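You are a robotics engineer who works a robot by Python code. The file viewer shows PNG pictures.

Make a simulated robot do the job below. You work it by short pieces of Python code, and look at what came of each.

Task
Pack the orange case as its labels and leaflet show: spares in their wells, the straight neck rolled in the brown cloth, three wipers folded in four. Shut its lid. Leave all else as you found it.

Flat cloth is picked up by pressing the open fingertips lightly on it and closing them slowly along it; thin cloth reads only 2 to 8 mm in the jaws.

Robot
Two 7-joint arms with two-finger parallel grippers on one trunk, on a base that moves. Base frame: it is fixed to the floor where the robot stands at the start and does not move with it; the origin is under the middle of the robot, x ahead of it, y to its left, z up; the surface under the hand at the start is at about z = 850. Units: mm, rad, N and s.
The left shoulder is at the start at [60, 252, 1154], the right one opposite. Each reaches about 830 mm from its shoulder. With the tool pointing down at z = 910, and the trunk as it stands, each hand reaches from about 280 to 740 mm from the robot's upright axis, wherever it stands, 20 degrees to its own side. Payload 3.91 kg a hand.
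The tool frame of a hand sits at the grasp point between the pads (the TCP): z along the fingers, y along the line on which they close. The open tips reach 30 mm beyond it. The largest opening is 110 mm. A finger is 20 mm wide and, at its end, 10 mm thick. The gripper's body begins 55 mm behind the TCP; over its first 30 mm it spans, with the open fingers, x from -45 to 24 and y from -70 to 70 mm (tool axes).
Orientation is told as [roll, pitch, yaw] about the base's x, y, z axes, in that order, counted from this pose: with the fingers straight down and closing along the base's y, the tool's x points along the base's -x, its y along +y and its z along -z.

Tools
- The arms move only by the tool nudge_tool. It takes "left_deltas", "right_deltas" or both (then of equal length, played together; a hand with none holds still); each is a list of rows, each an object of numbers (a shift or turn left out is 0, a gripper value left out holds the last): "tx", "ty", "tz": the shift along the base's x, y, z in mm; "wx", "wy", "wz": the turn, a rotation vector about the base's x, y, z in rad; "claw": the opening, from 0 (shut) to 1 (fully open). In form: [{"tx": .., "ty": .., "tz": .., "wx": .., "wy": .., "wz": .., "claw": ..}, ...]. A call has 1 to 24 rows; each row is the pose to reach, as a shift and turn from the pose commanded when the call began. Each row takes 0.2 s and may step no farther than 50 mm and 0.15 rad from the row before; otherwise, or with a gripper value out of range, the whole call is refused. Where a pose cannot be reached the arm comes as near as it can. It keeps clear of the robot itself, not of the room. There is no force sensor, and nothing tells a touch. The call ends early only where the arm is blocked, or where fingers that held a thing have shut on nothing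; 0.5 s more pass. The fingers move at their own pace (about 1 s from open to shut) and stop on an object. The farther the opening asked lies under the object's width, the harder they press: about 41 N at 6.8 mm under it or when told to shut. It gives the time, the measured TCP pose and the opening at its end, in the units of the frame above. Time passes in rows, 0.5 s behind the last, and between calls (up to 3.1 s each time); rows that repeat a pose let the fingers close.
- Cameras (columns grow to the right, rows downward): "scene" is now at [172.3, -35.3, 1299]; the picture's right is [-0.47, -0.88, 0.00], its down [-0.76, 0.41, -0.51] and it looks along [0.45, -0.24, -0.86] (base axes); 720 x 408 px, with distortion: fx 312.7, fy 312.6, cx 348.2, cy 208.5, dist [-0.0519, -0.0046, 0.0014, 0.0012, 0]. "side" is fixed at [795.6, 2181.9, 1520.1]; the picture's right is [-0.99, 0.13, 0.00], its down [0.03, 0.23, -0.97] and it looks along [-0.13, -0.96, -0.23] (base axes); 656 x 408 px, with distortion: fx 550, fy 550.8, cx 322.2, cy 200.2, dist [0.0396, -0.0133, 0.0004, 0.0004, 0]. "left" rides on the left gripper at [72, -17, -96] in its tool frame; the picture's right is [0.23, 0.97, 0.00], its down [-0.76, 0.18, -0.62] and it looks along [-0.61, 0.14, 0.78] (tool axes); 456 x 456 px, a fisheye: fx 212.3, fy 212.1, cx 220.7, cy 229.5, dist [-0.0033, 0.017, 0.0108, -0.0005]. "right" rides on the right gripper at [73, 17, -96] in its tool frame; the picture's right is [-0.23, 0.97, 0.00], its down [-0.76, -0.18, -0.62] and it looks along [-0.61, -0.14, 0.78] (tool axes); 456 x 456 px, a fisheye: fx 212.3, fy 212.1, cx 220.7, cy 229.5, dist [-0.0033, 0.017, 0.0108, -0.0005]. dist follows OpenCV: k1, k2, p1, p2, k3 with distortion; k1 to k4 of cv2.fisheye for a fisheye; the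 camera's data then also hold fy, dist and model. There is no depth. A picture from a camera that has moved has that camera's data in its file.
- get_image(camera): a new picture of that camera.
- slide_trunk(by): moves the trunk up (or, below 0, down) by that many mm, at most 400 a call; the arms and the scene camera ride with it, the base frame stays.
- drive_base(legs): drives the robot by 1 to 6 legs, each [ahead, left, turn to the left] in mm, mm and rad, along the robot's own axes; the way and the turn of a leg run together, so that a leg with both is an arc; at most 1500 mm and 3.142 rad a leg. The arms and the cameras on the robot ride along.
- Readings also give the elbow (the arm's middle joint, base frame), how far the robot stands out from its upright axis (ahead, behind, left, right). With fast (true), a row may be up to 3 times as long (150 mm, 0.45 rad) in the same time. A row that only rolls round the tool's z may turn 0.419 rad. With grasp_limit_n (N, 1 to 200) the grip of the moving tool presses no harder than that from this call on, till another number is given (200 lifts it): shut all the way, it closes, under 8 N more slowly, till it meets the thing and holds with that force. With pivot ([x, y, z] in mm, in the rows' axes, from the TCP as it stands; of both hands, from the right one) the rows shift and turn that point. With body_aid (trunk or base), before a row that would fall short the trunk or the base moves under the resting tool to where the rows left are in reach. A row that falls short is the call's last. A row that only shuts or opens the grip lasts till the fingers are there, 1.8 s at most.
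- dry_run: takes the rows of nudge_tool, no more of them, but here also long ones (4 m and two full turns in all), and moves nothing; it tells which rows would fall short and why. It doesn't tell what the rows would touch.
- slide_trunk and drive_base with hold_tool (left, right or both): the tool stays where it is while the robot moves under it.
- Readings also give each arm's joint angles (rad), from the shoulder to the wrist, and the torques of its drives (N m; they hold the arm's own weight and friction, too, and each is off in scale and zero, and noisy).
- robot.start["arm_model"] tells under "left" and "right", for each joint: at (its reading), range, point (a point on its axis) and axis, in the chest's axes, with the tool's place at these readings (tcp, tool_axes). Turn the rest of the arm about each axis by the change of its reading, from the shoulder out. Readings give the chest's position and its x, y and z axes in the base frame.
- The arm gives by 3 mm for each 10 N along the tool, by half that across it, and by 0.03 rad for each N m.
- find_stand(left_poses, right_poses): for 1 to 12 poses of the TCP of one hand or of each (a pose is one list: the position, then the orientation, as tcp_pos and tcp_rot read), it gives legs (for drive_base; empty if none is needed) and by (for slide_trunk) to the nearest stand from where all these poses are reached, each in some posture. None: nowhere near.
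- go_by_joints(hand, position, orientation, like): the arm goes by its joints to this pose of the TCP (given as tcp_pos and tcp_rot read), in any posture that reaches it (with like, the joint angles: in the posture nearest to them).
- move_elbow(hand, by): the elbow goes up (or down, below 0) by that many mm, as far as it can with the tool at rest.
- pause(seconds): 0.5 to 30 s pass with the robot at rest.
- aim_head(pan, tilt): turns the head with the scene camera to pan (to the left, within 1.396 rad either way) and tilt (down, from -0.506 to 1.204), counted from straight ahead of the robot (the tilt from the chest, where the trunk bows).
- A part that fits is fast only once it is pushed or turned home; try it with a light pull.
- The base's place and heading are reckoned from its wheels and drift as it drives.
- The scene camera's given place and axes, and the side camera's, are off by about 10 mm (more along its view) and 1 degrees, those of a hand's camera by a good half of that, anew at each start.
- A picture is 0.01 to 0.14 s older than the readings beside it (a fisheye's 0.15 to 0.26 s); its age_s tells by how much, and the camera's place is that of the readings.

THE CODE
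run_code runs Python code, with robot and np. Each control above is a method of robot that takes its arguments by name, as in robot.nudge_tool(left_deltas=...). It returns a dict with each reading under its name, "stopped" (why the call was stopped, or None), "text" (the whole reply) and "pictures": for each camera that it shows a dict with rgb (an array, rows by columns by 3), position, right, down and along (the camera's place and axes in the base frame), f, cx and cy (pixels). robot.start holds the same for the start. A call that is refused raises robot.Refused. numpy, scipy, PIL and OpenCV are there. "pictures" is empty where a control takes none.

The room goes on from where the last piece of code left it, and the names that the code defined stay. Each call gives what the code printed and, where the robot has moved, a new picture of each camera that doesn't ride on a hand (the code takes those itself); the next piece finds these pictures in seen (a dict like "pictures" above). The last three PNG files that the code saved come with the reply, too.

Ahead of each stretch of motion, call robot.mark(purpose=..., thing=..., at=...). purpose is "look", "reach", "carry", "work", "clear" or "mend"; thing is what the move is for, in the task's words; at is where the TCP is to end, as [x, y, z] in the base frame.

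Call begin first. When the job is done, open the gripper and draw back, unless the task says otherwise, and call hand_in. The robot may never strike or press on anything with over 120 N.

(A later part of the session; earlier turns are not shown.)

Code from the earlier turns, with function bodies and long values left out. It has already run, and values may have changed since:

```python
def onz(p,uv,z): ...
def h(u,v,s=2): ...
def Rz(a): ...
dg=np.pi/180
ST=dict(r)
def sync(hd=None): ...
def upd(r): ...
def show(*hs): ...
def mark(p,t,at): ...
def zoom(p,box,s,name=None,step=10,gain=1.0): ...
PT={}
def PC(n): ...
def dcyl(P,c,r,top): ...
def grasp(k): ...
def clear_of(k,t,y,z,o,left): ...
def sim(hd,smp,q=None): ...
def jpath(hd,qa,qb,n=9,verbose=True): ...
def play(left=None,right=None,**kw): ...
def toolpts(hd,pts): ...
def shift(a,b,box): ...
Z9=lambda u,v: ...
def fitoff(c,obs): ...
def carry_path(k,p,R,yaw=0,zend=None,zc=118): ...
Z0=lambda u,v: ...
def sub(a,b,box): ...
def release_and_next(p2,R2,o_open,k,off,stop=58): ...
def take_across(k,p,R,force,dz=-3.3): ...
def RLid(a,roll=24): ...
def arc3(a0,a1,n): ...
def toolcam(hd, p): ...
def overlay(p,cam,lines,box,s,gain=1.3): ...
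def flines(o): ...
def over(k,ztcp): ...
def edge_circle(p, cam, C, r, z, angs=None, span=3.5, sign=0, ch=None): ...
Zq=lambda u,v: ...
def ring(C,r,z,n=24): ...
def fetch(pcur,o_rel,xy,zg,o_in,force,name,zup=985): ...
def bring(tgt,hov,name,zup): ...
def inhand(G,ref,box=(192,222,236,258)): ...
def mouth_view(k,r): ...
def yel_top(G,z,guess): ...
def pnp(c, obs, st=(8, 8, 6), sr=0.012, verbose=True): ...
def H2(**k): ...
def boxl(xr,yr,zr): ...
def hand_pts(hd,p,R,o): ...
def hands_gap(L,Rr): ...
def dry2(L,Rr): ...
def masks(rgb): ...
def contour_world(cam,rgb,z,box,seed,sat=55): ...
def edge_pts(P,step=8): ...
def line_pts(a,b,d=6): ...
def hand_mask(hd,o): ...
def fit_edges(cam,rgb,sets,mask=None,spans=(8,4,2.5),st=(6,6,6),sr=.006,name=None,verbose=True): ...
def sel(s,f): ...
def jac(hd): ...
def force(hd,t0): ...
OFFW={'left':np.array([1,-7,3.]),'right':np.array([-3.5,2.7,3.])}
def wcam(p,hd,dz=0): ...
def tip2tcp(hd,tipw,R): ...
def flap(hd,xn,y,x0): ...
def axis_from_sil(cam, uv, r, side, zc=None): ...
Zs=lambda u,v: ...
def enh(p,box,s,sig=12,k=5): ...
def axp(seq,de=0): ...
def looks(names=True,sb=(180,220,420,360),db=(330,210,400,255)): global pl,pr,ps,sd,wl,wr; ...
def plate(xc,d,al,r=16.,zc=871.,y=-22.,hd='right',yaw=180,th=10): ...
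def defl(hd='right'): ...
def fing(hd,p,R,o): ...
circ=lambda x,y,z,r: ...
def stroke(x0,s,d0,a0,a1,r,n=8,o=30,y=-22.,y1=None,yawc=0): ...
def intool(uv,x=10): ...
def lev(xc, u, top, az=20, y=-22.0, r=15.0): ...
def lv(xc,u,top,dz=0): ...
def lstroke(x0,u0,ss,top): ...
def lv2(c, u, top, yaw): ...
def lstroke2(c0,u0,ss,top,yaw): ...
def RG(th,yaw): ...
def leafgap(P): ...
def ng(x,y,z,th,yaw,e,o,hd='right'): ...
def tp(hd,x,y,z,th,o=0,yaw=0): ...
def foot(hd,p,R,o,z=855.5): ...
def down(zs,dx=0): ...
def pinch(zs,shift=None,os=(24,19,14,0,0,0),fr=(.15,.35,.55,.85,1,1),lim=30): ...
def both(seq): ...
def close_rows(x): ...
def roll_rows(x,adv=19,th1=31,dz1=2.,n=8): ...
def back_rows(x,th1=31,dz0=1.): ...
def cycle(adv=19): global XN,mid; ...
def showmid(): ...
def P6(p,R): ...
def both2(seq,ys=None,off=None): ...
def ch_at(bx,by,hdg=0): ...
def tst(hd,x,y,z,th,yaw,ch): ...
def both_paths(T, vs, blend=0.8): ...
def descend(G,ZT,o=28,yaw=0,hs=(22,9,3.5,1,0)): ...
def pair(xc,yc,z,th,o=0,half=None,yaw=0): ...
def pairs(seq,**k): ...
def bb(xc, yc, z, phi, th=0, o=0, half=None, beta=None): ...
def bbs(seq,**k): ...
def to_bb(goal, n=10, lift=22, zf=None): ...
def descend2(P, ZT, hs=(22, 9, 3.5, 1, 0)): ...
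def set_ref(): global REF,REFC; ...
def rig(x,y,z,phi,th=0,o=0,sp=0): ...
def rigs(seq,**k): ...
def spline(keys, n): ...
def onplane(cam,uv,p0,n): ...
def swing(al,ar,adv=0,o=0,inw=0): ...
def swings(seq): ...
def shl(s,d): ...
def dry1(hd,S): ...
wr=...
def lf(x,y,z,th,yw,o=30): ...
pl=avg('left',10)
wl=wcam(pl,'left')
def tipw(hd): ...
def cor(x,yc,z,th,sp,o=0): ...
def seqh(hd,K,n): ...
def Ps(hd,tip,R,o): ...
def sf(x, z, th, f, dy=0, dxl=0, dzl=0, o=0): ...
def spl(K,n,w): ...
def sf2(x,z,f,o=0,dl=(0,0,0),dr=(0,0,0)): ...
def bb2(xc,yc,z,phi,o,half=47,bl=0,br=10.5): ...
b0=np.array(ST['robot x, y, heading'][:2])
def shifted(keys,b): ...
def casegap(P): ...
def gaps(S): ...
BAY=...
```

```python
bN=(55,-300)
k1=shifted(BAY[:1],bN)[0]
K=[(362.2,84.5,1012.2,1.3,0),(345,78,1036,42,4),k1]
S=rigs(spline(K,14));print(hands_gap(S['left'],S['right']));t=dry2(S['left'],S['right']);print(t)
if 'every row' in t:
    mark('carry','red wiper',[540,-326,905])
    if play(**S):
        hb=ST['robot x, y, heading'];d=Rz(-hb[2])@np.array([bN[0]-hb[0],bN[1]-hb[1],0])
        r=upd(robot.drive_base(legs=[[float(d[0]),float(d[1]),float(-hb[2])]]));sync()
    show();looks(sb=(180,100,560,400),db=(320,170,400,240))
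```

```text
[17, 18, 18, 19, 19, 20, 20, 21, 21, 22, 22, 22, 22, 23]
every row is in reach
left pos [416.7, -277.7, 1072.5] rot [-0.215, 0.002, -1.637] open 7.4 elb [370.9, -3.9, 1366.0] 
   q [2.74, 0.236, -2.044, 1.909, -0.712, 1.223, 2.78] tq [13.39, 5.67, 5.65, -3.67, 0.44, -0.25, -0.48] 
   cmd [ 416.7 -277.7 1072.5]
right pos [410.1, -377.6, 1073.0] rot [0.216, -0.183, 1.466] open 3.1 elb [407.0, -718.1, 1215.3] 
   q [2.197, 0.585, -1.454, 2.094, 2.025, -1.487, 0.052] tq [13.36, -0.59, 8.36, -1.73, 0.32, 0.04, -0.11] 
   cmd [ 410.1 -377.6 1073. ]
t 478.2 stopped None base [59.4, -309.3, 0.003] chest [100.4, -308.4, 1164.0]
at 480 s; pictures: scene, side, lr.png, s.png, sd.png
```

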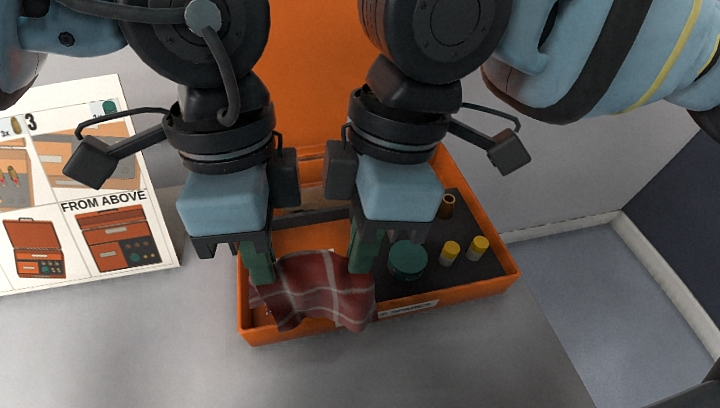

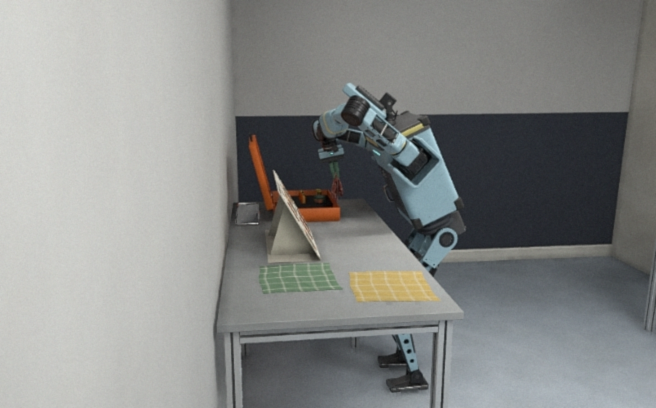

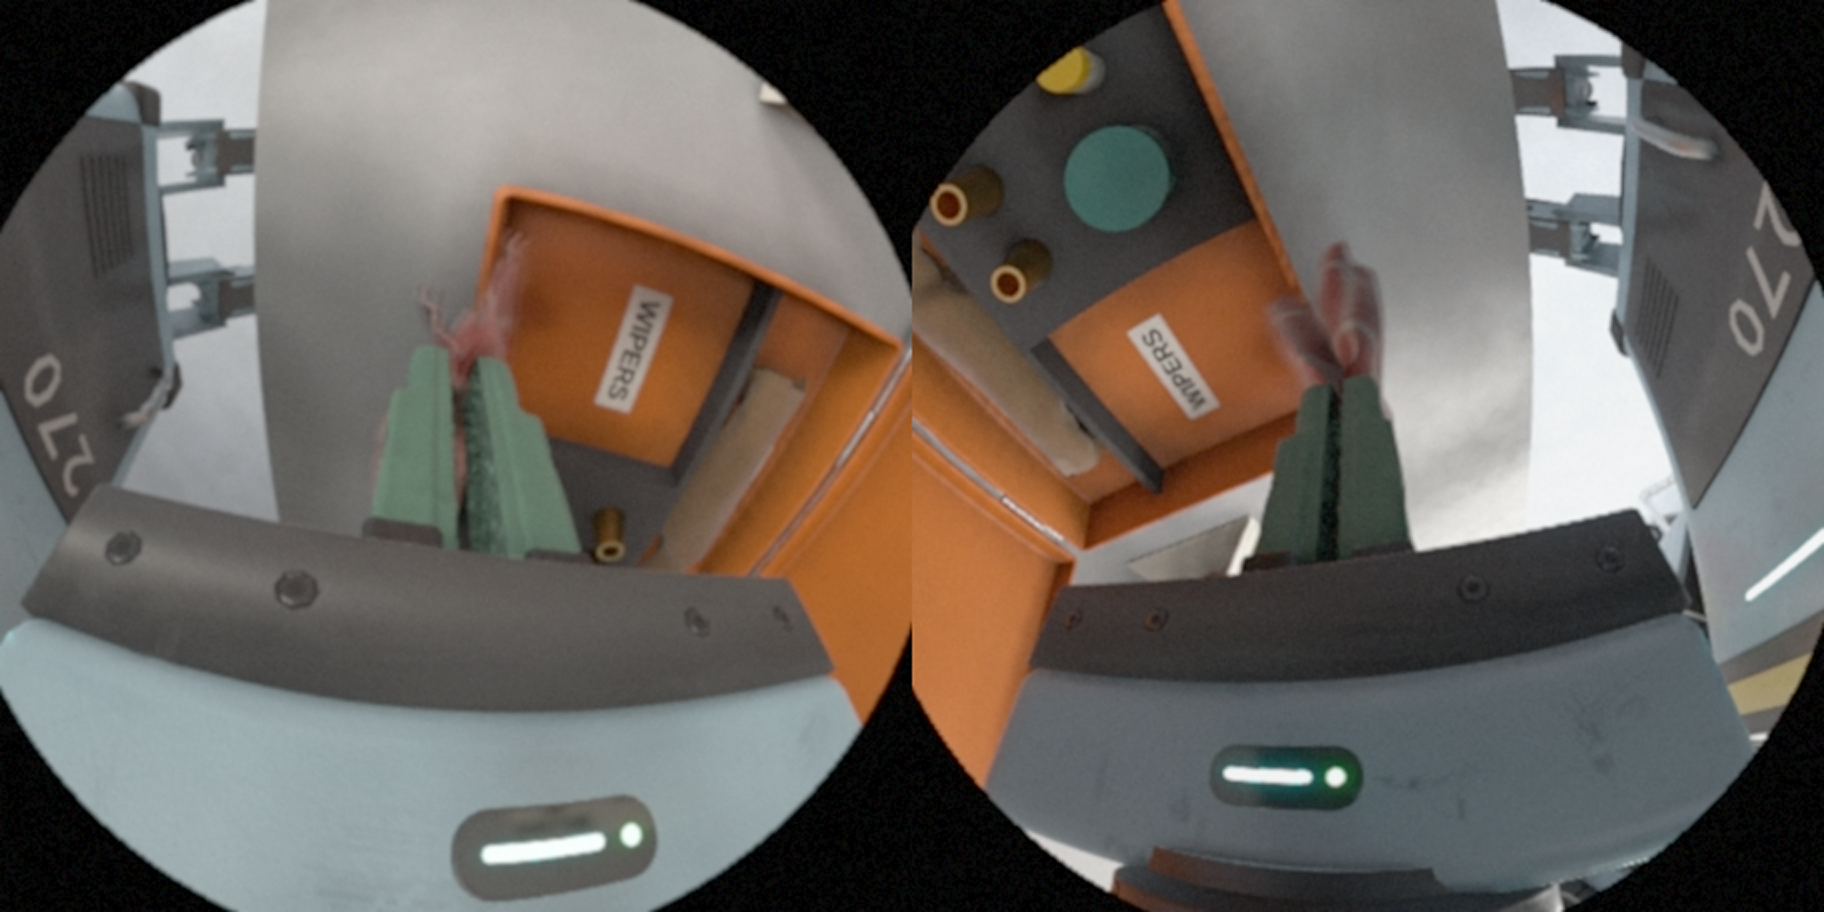

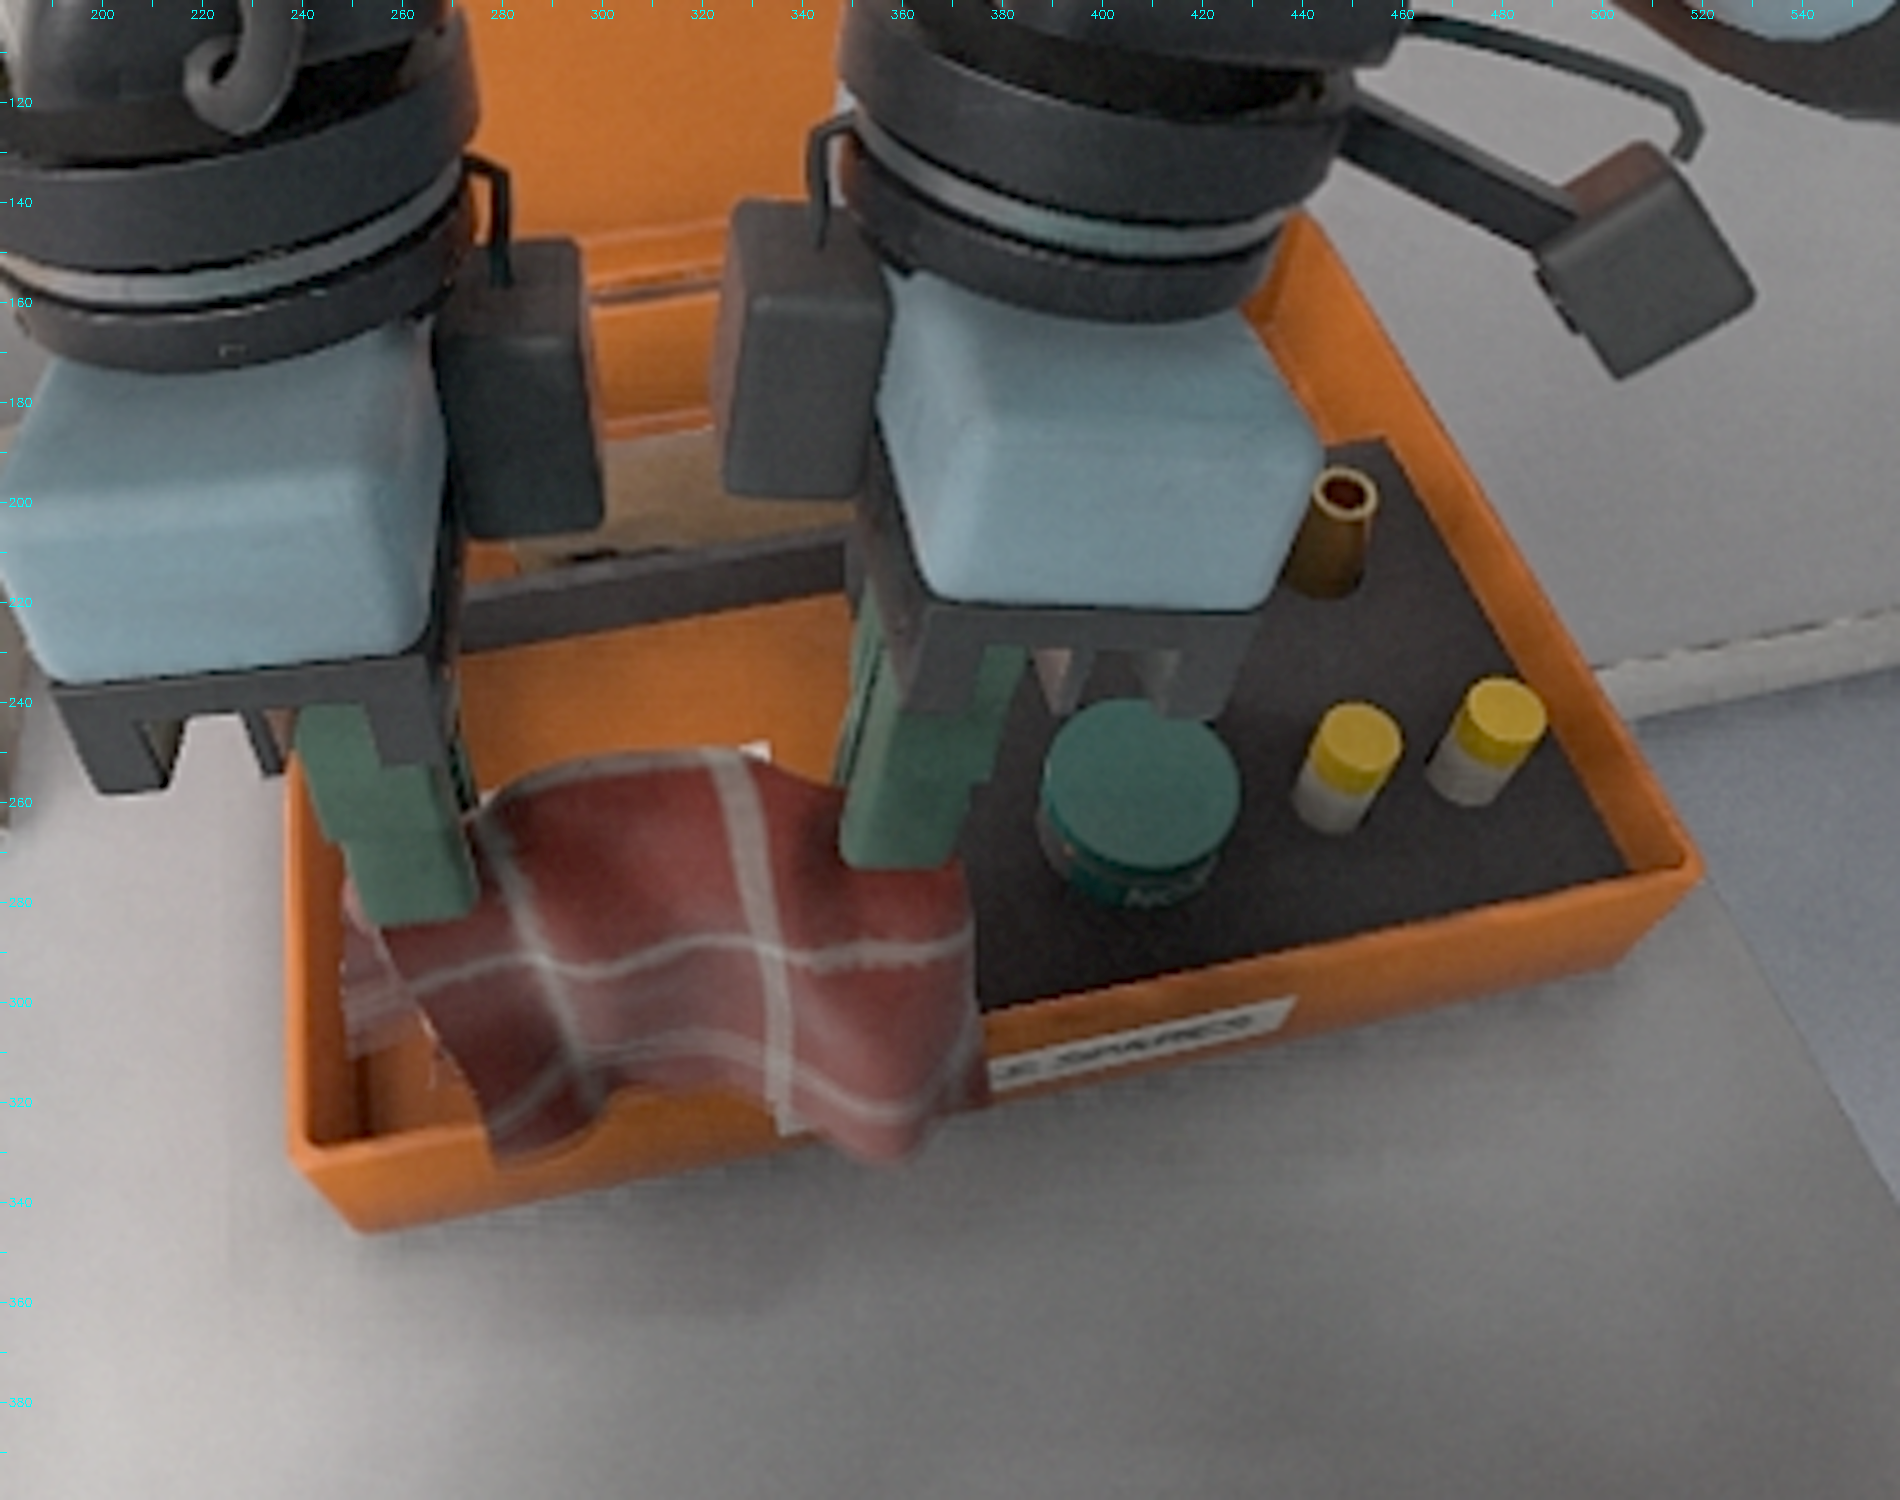

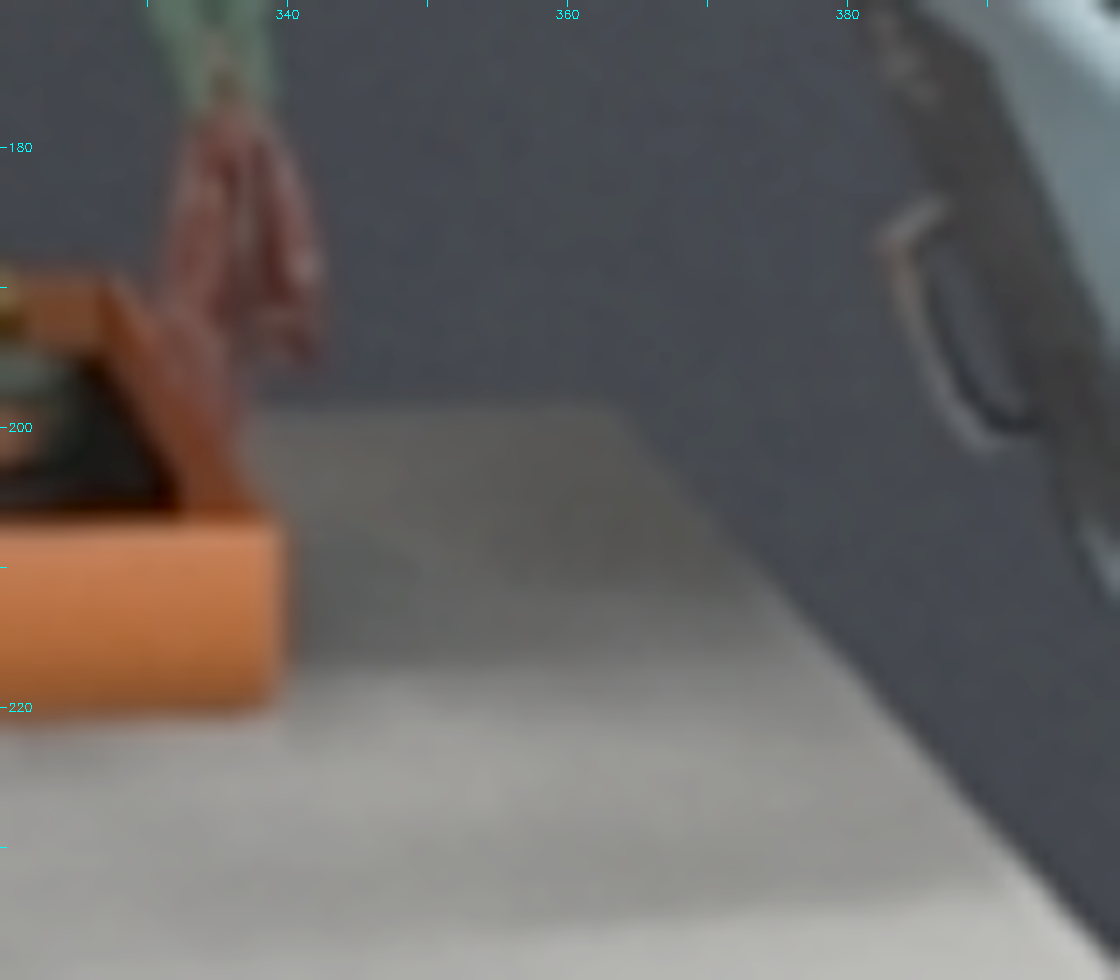

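```python
looks(sb=(180,100,560,400),db=(320,170,400,240))
def offchk(w,obs,dx=0):
    D=[]
    for k,(u,v) in obs.items():
        X=onz(w,h(u-dx,v),PT[k][2]);D.append(np.array(PT[k])-X);print(k,X.round(1),D[-1].round(1))
    return np.mean(D,0)
dl=offchk(wl,dict(wNL=(635,285),wFL=(673,297),wFR=(629,412),wNR=(594,402),cNL=(498,184),n1t=(610,549)))
dr=offchk(wr,dict(wNR=(1158,314),wFR=(1128,332),wFL=(1194,419),wNL=(1219,405),n1t=(1008,284),n2t=(949,205)),912)
print(dl,dr)
```

```text
wNL [ 500.7 -269.4  860.2] [-3.1  0.3  0. ]
wFL [ 530.5 -268.2  860.5] [-2.2 -1.3  0. ]
wFR [ 532.3 -367.2  860.2] [-3.9 -2.8  0. ]
wNR [ 501.5 -367.7  860.1] [-3.4 -1.7  0. ]
cNL [ 397.1 -226.3  916.8] [-1.3  1.1  0. ]
n1t [ 542.9 -451.9  930. ] [-2.3 -5.8  0. ]
wNR [ 503.2 -371.4  860.1] [-5.1  2.   0. ]
wFR [ 531.5 -370.5  860.2] [-3.1  0.4  0. ]
wFL [ 529.6 -269.9  860.5] [-1.2  0.3  0. ]
wNL [ 502.7 -272.   860.2] [-5.1  2.9  0. ]
n1t [ 544.5 -458.9  930. ] [-3.8  1.1  0. ]
n2t [ 545.3 -513.7  930. ] [-4.8  1.5  0. ]
[-2.7 -1.7  0. ] [-3.9  1.4  0. ]
at 481 s; pictures: lr.png, s.png, sd.png
```

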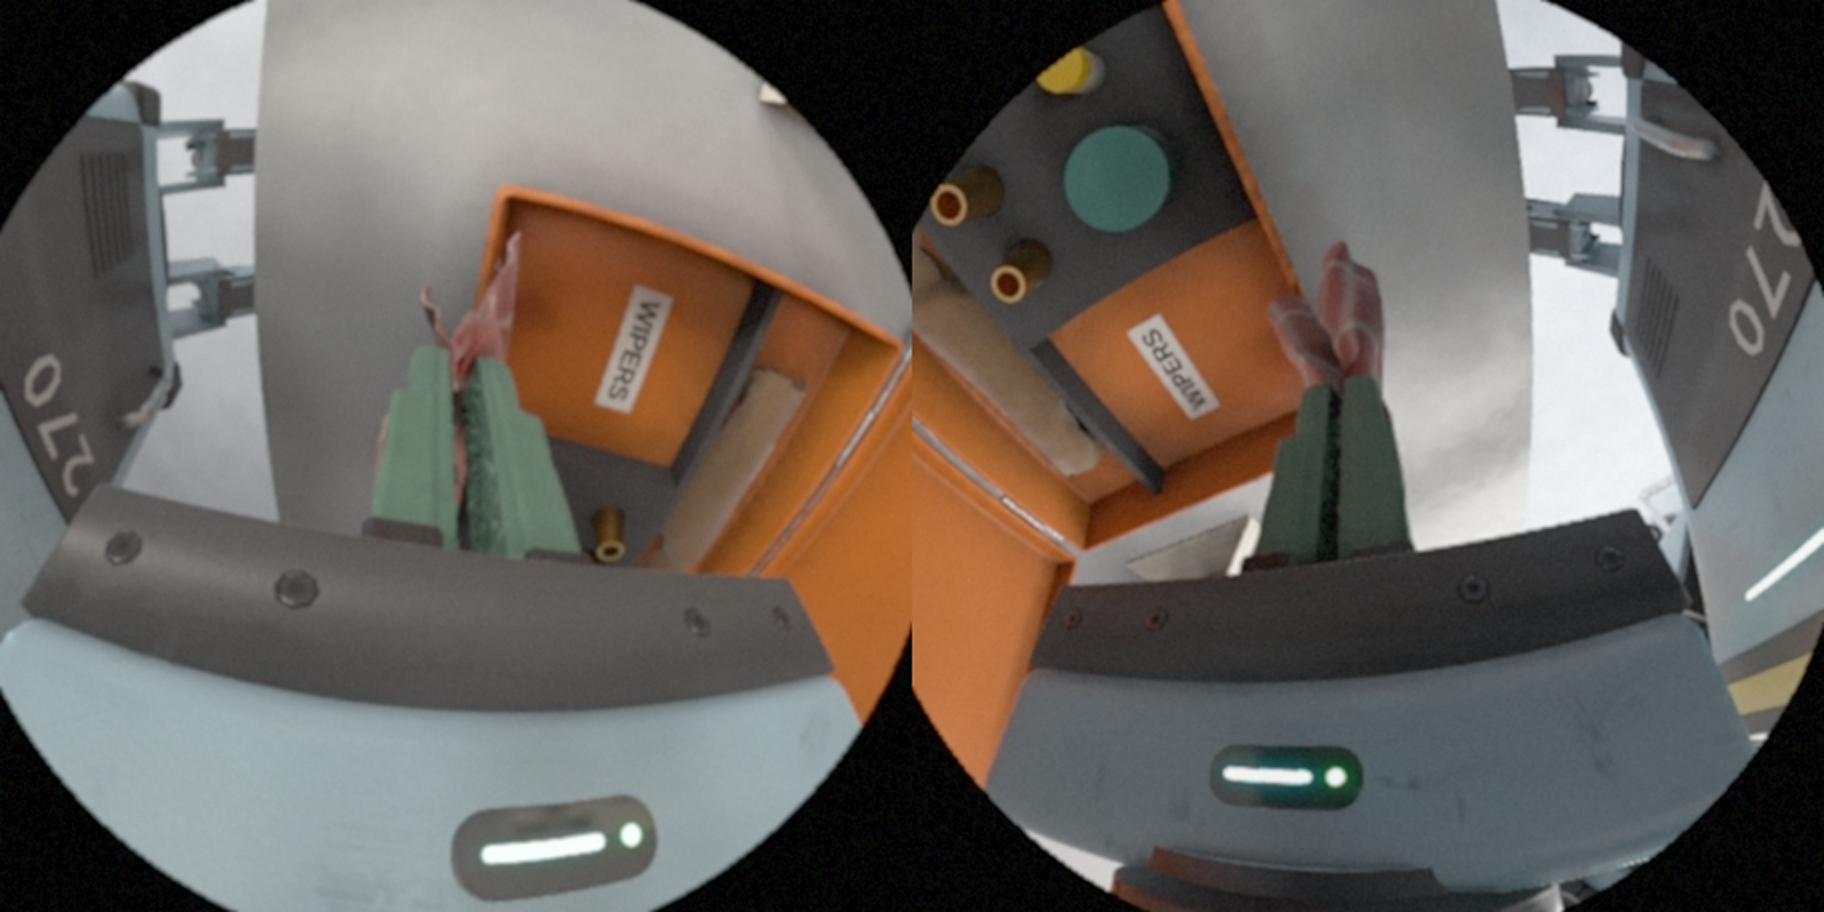

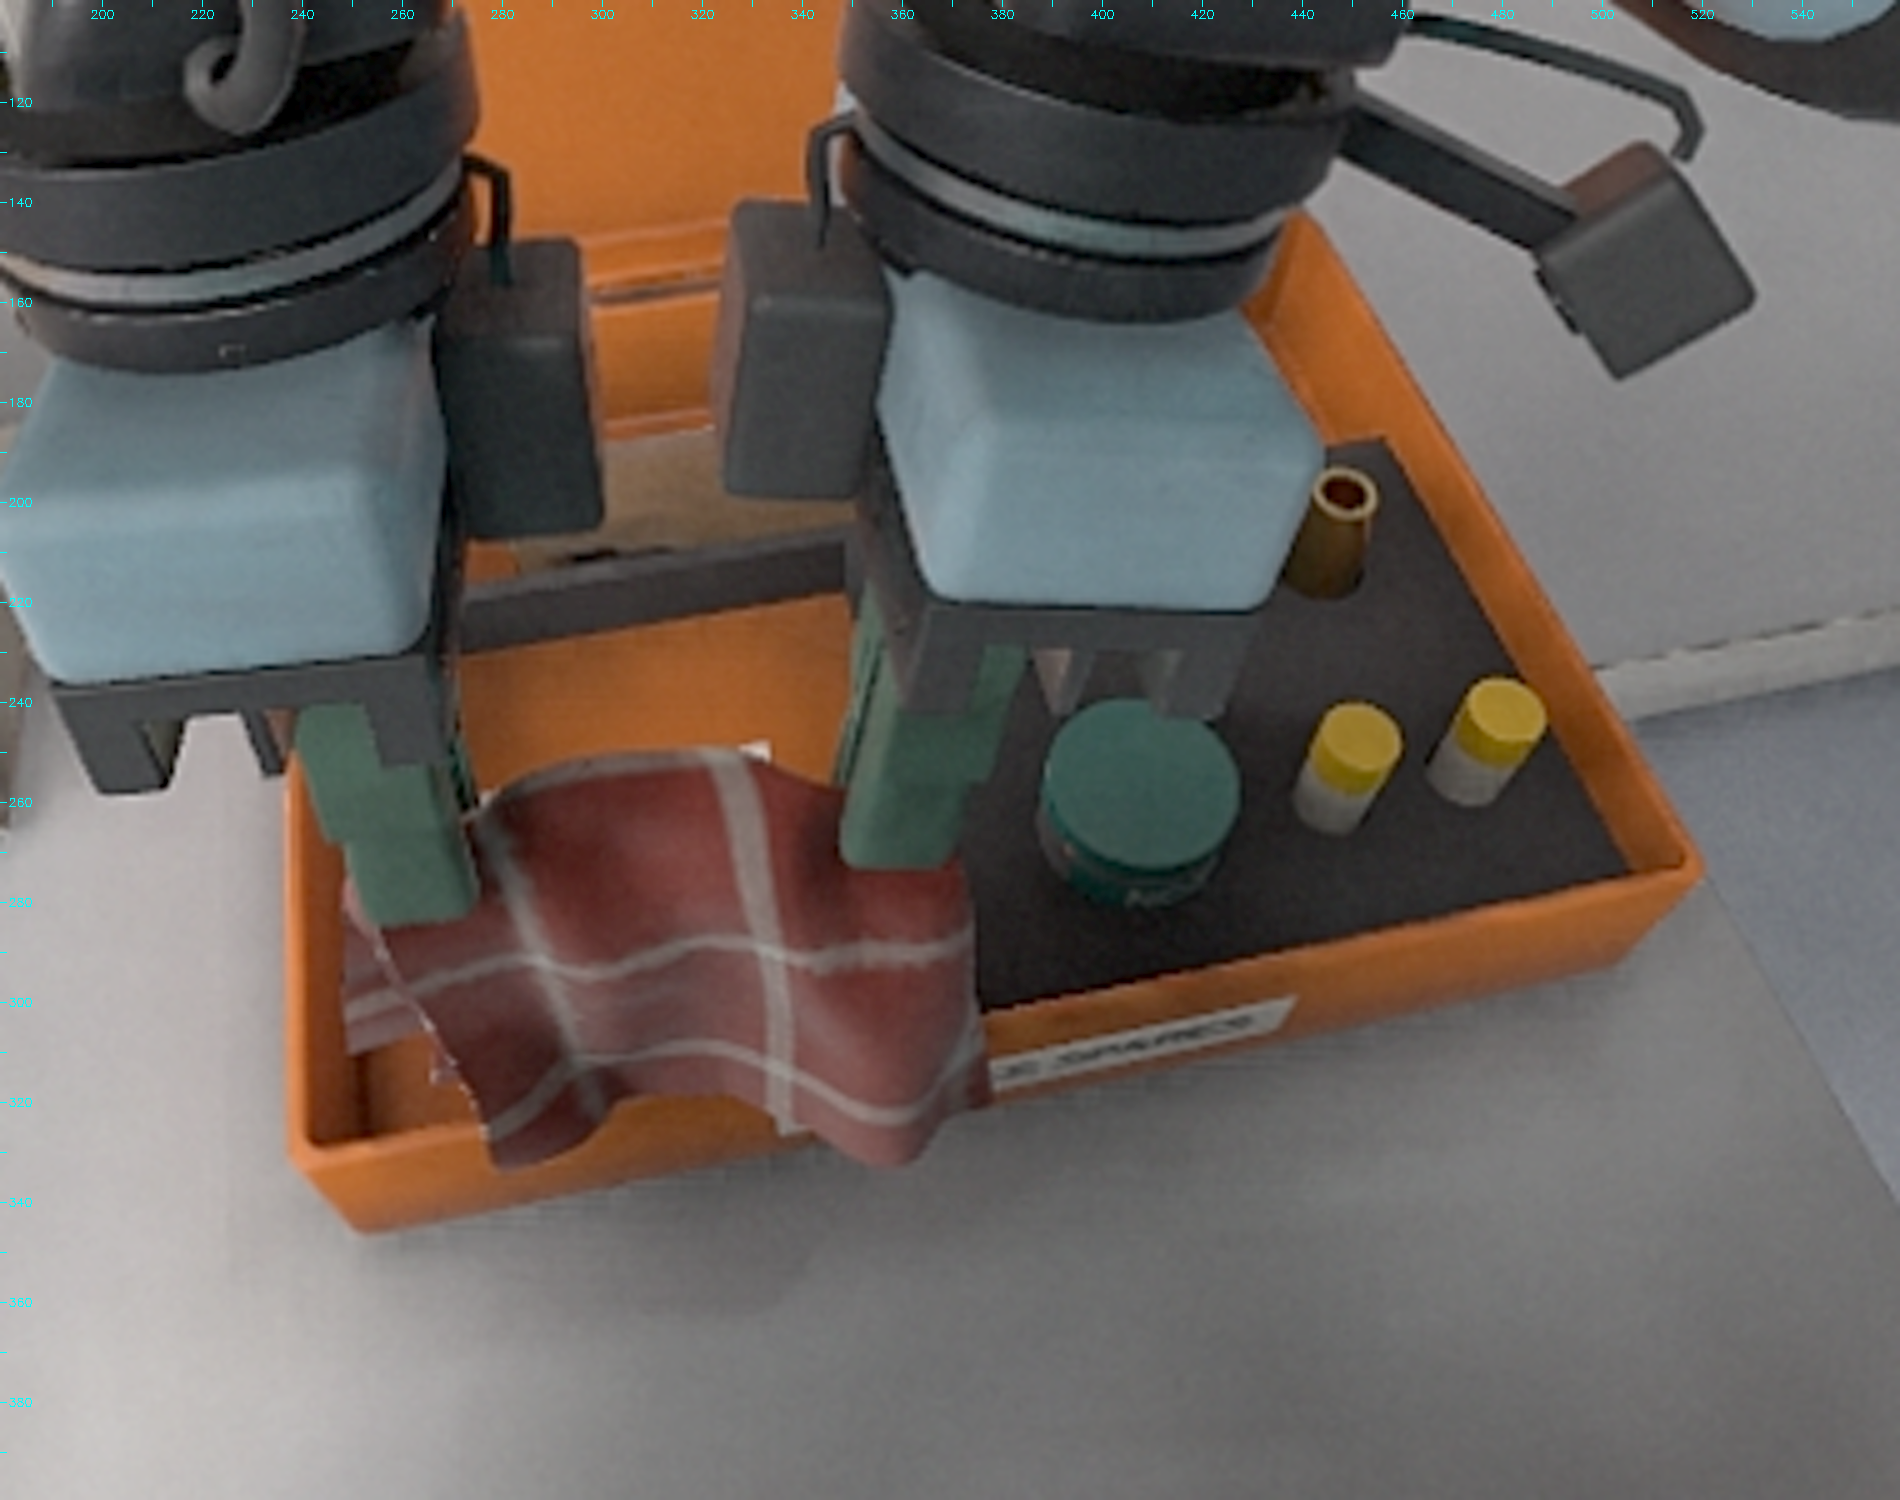

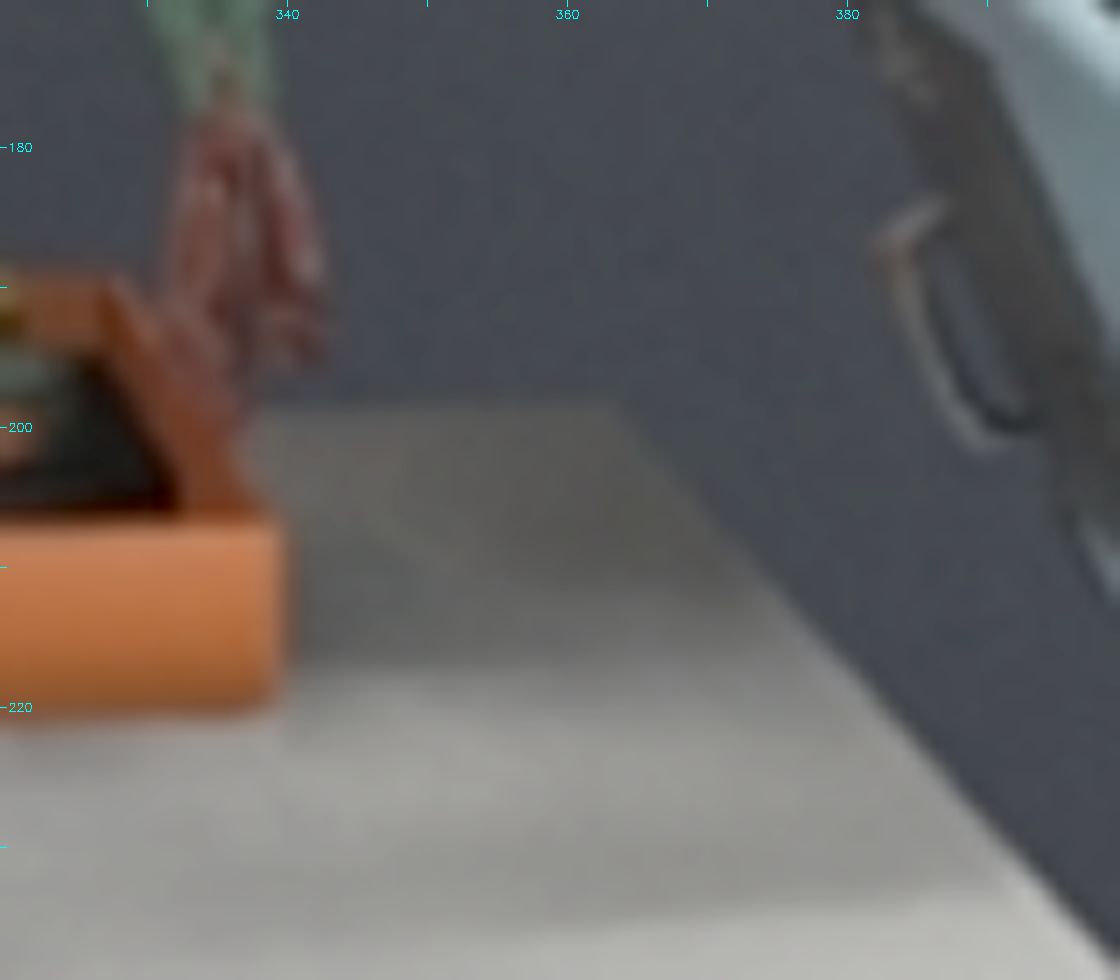

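```python
OFFW['left']=OFFW['left']+[-2.7,-1.3,0];OFFW['right']=OFFW['right']+[-3.9,1.2,0]
c=(tipw('left')+tipw('right'))/2;d=tipw('left')-tipw('right');print(c,np.degrees(np.arctan2(d[1],d[0])),np.linalg.norm(d))
K=[(c[0],c[1],c[2],85.3,12),(436,-329,1032,87,14),(441,-326,1008,88,18),(437,-326,985,88,23),(434,-326,968,88,26)]
S=rigs(spline(K,9));print(gaps(S));t=dry2(S['left'],S['right']);print(t)
if 'every row' in t:
    play(**S);defl('left');defl('right');looks(sb=(200,170,440,370),db=(310,170,380,240))
```

```text
[ 400.4 -332.6 1045.8] 83.84068656506813 88.11750714614462
{'near': 58, 'left': 61, 'foam': 76, 'parts': 64, 'neck': 128, 'lid': 167}
every row is in reach
left defl [-1.1, 0.9, 0.3] rot [-0.05, -0.21, -0.06]
right defl [-0.7, 0.5, 0.8] rot [0.16, 0.04, -0.19]
at 483 s; pictures: scene, side, lr.png, s.png, sd.png
```

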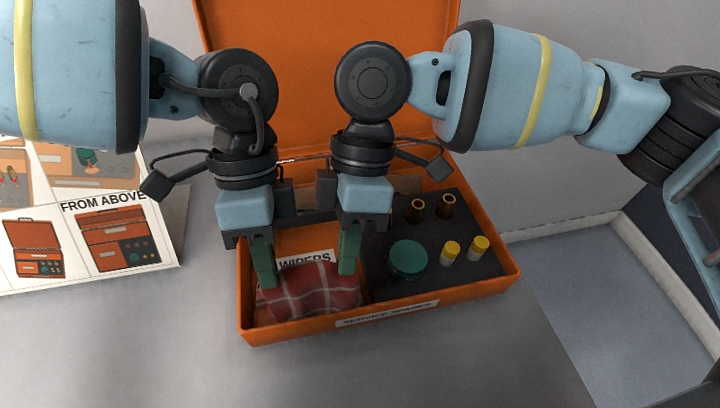

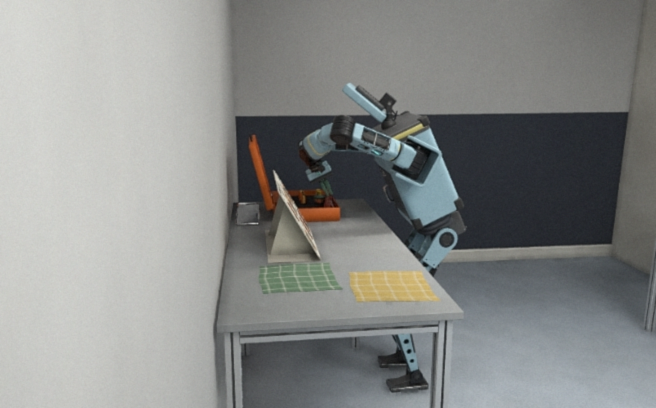

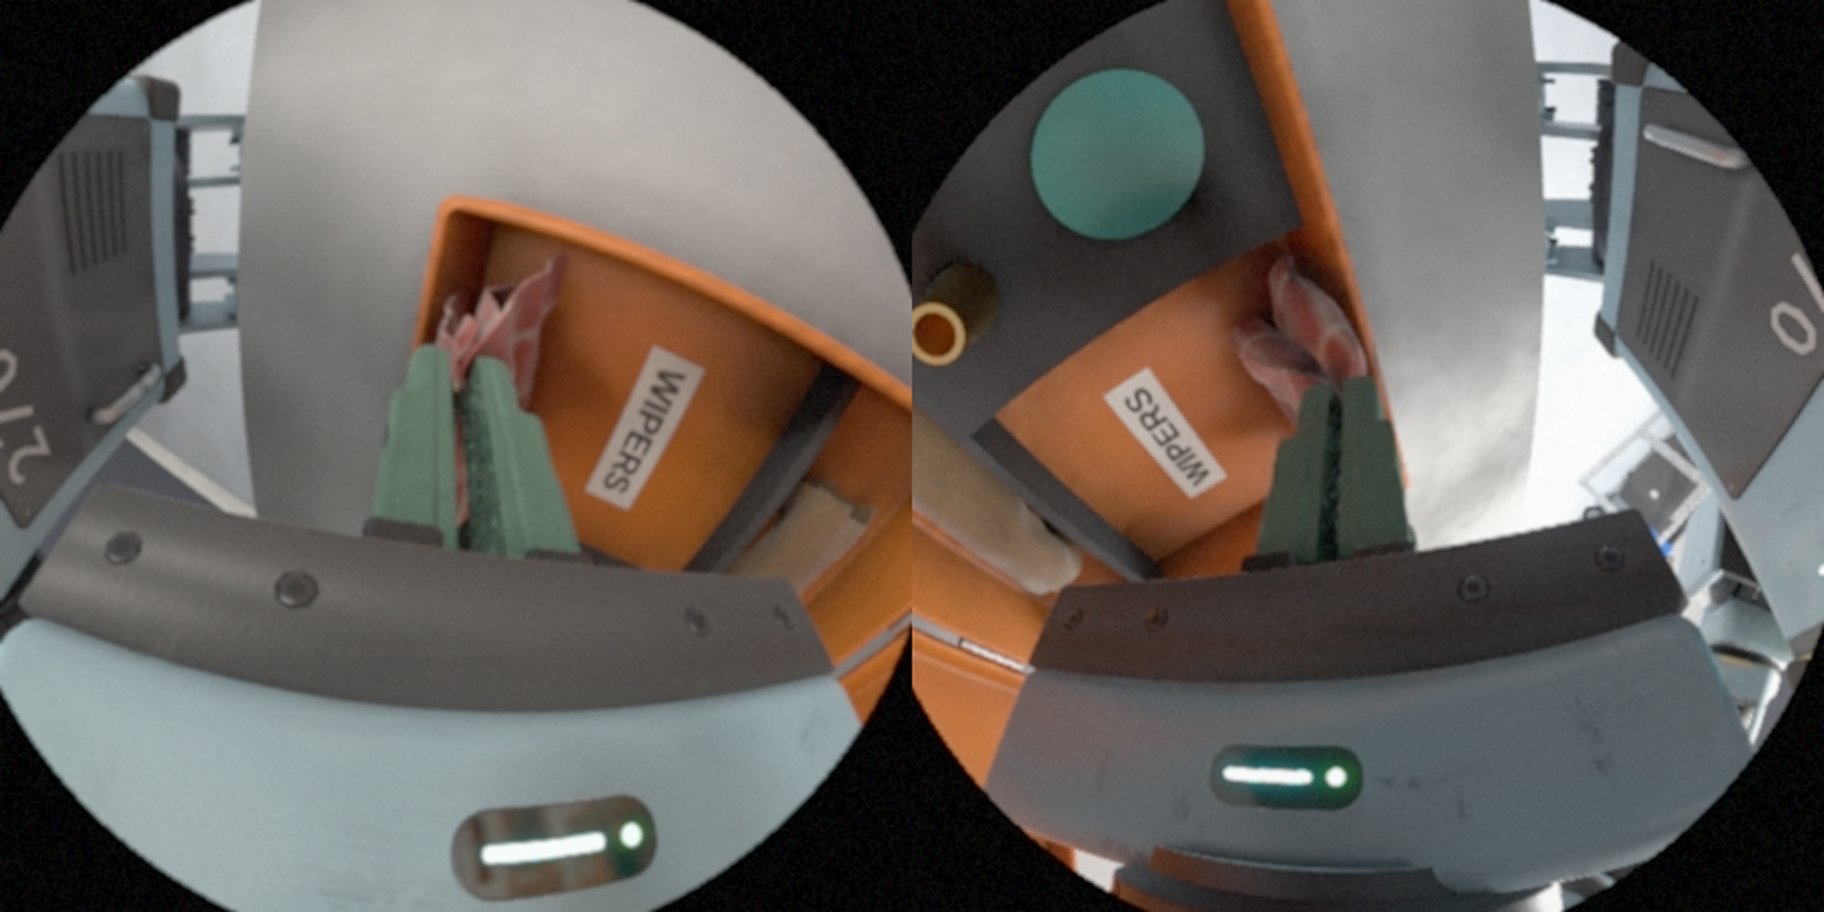

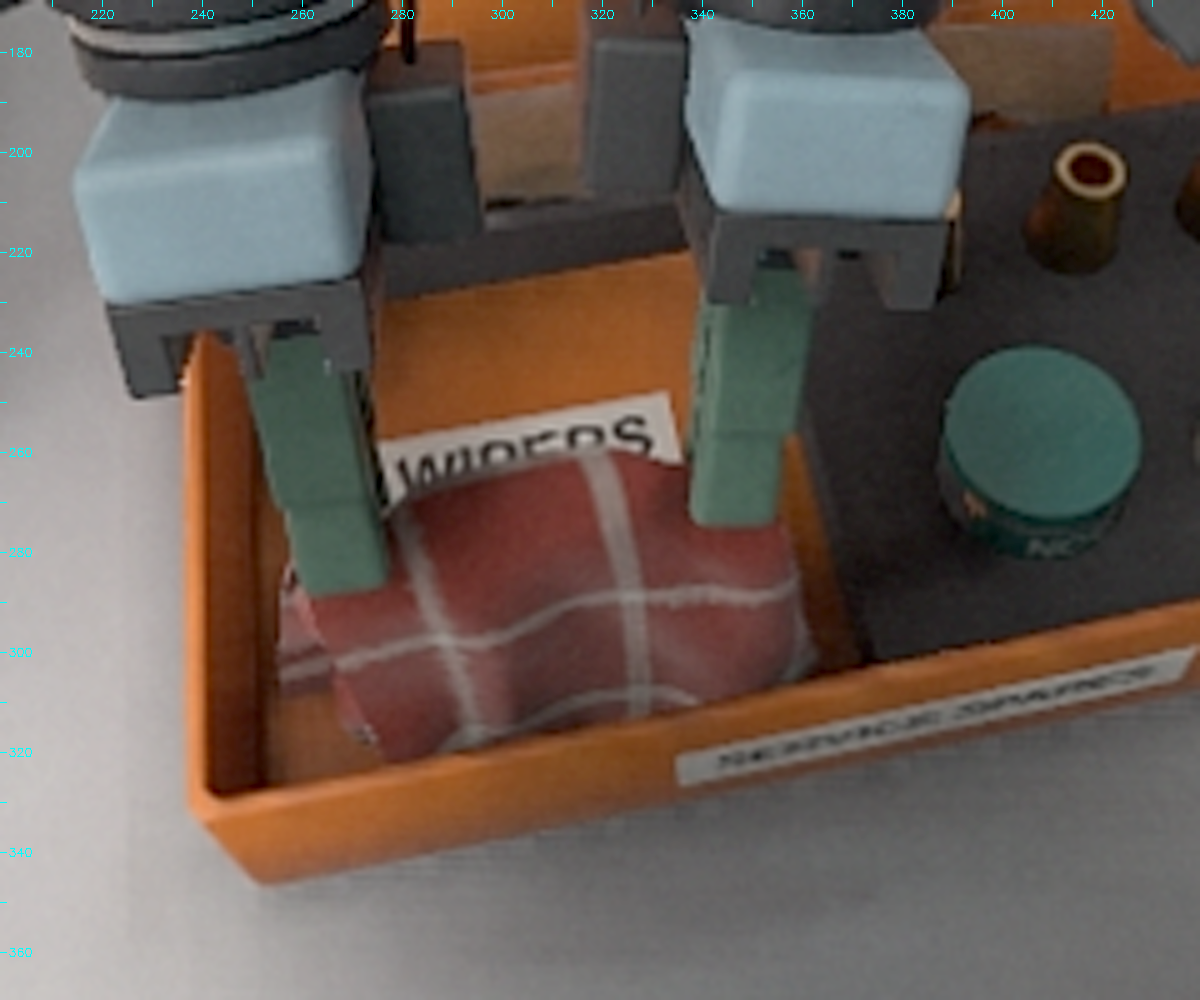

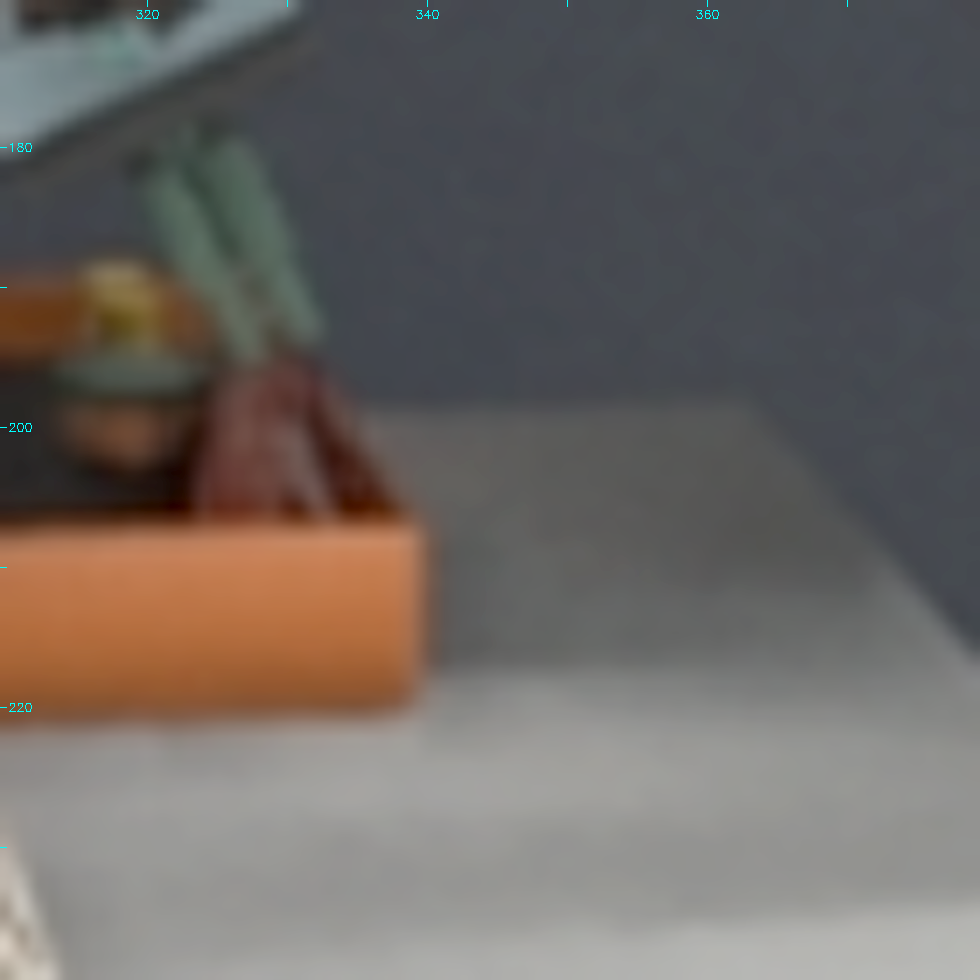

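```python
print(onz(wl,h(565,258),866).round(0),onz(wr,h(1287-912,254),868).round(0),onz(wr,h(1235-912,335),868).round(0))
K=[(434,-326,968,88,26),(441,-326,961,88,27),(461,-326,952,88.5,28),(490,-325,935,89,28),(520,-324,907,89,27),(539,-324,885,89,25),(547,-324,877,89,24)]
S=rigs(spline(K,11));print(gaps(S));t=dry2(S['left'],S['right']);print(t)
if 'every row' in t:
    play(**S);defl('left');defl('right');looks(sb=(200,170,440,370),db=(310,170,380,240))
```

```text
[ 442. -245.  866.] [ 407. -392.  868.] [ 449. -363.  868.]
{'near': 55, 'left': 28, 'foam': 26, 'parts': 39, 'neck': 5, 'lid': 43}
every row is in reach
left defl [-1.3, 0.6, 0.9] rot [0.09, -0.28, -0.21]
right defl [-0.5, 0.1, 0.3] rot [-0.21, -0.07, -0.07]
at 486 s; pictures: scene, side, lr.png, s.png, sd.png
```

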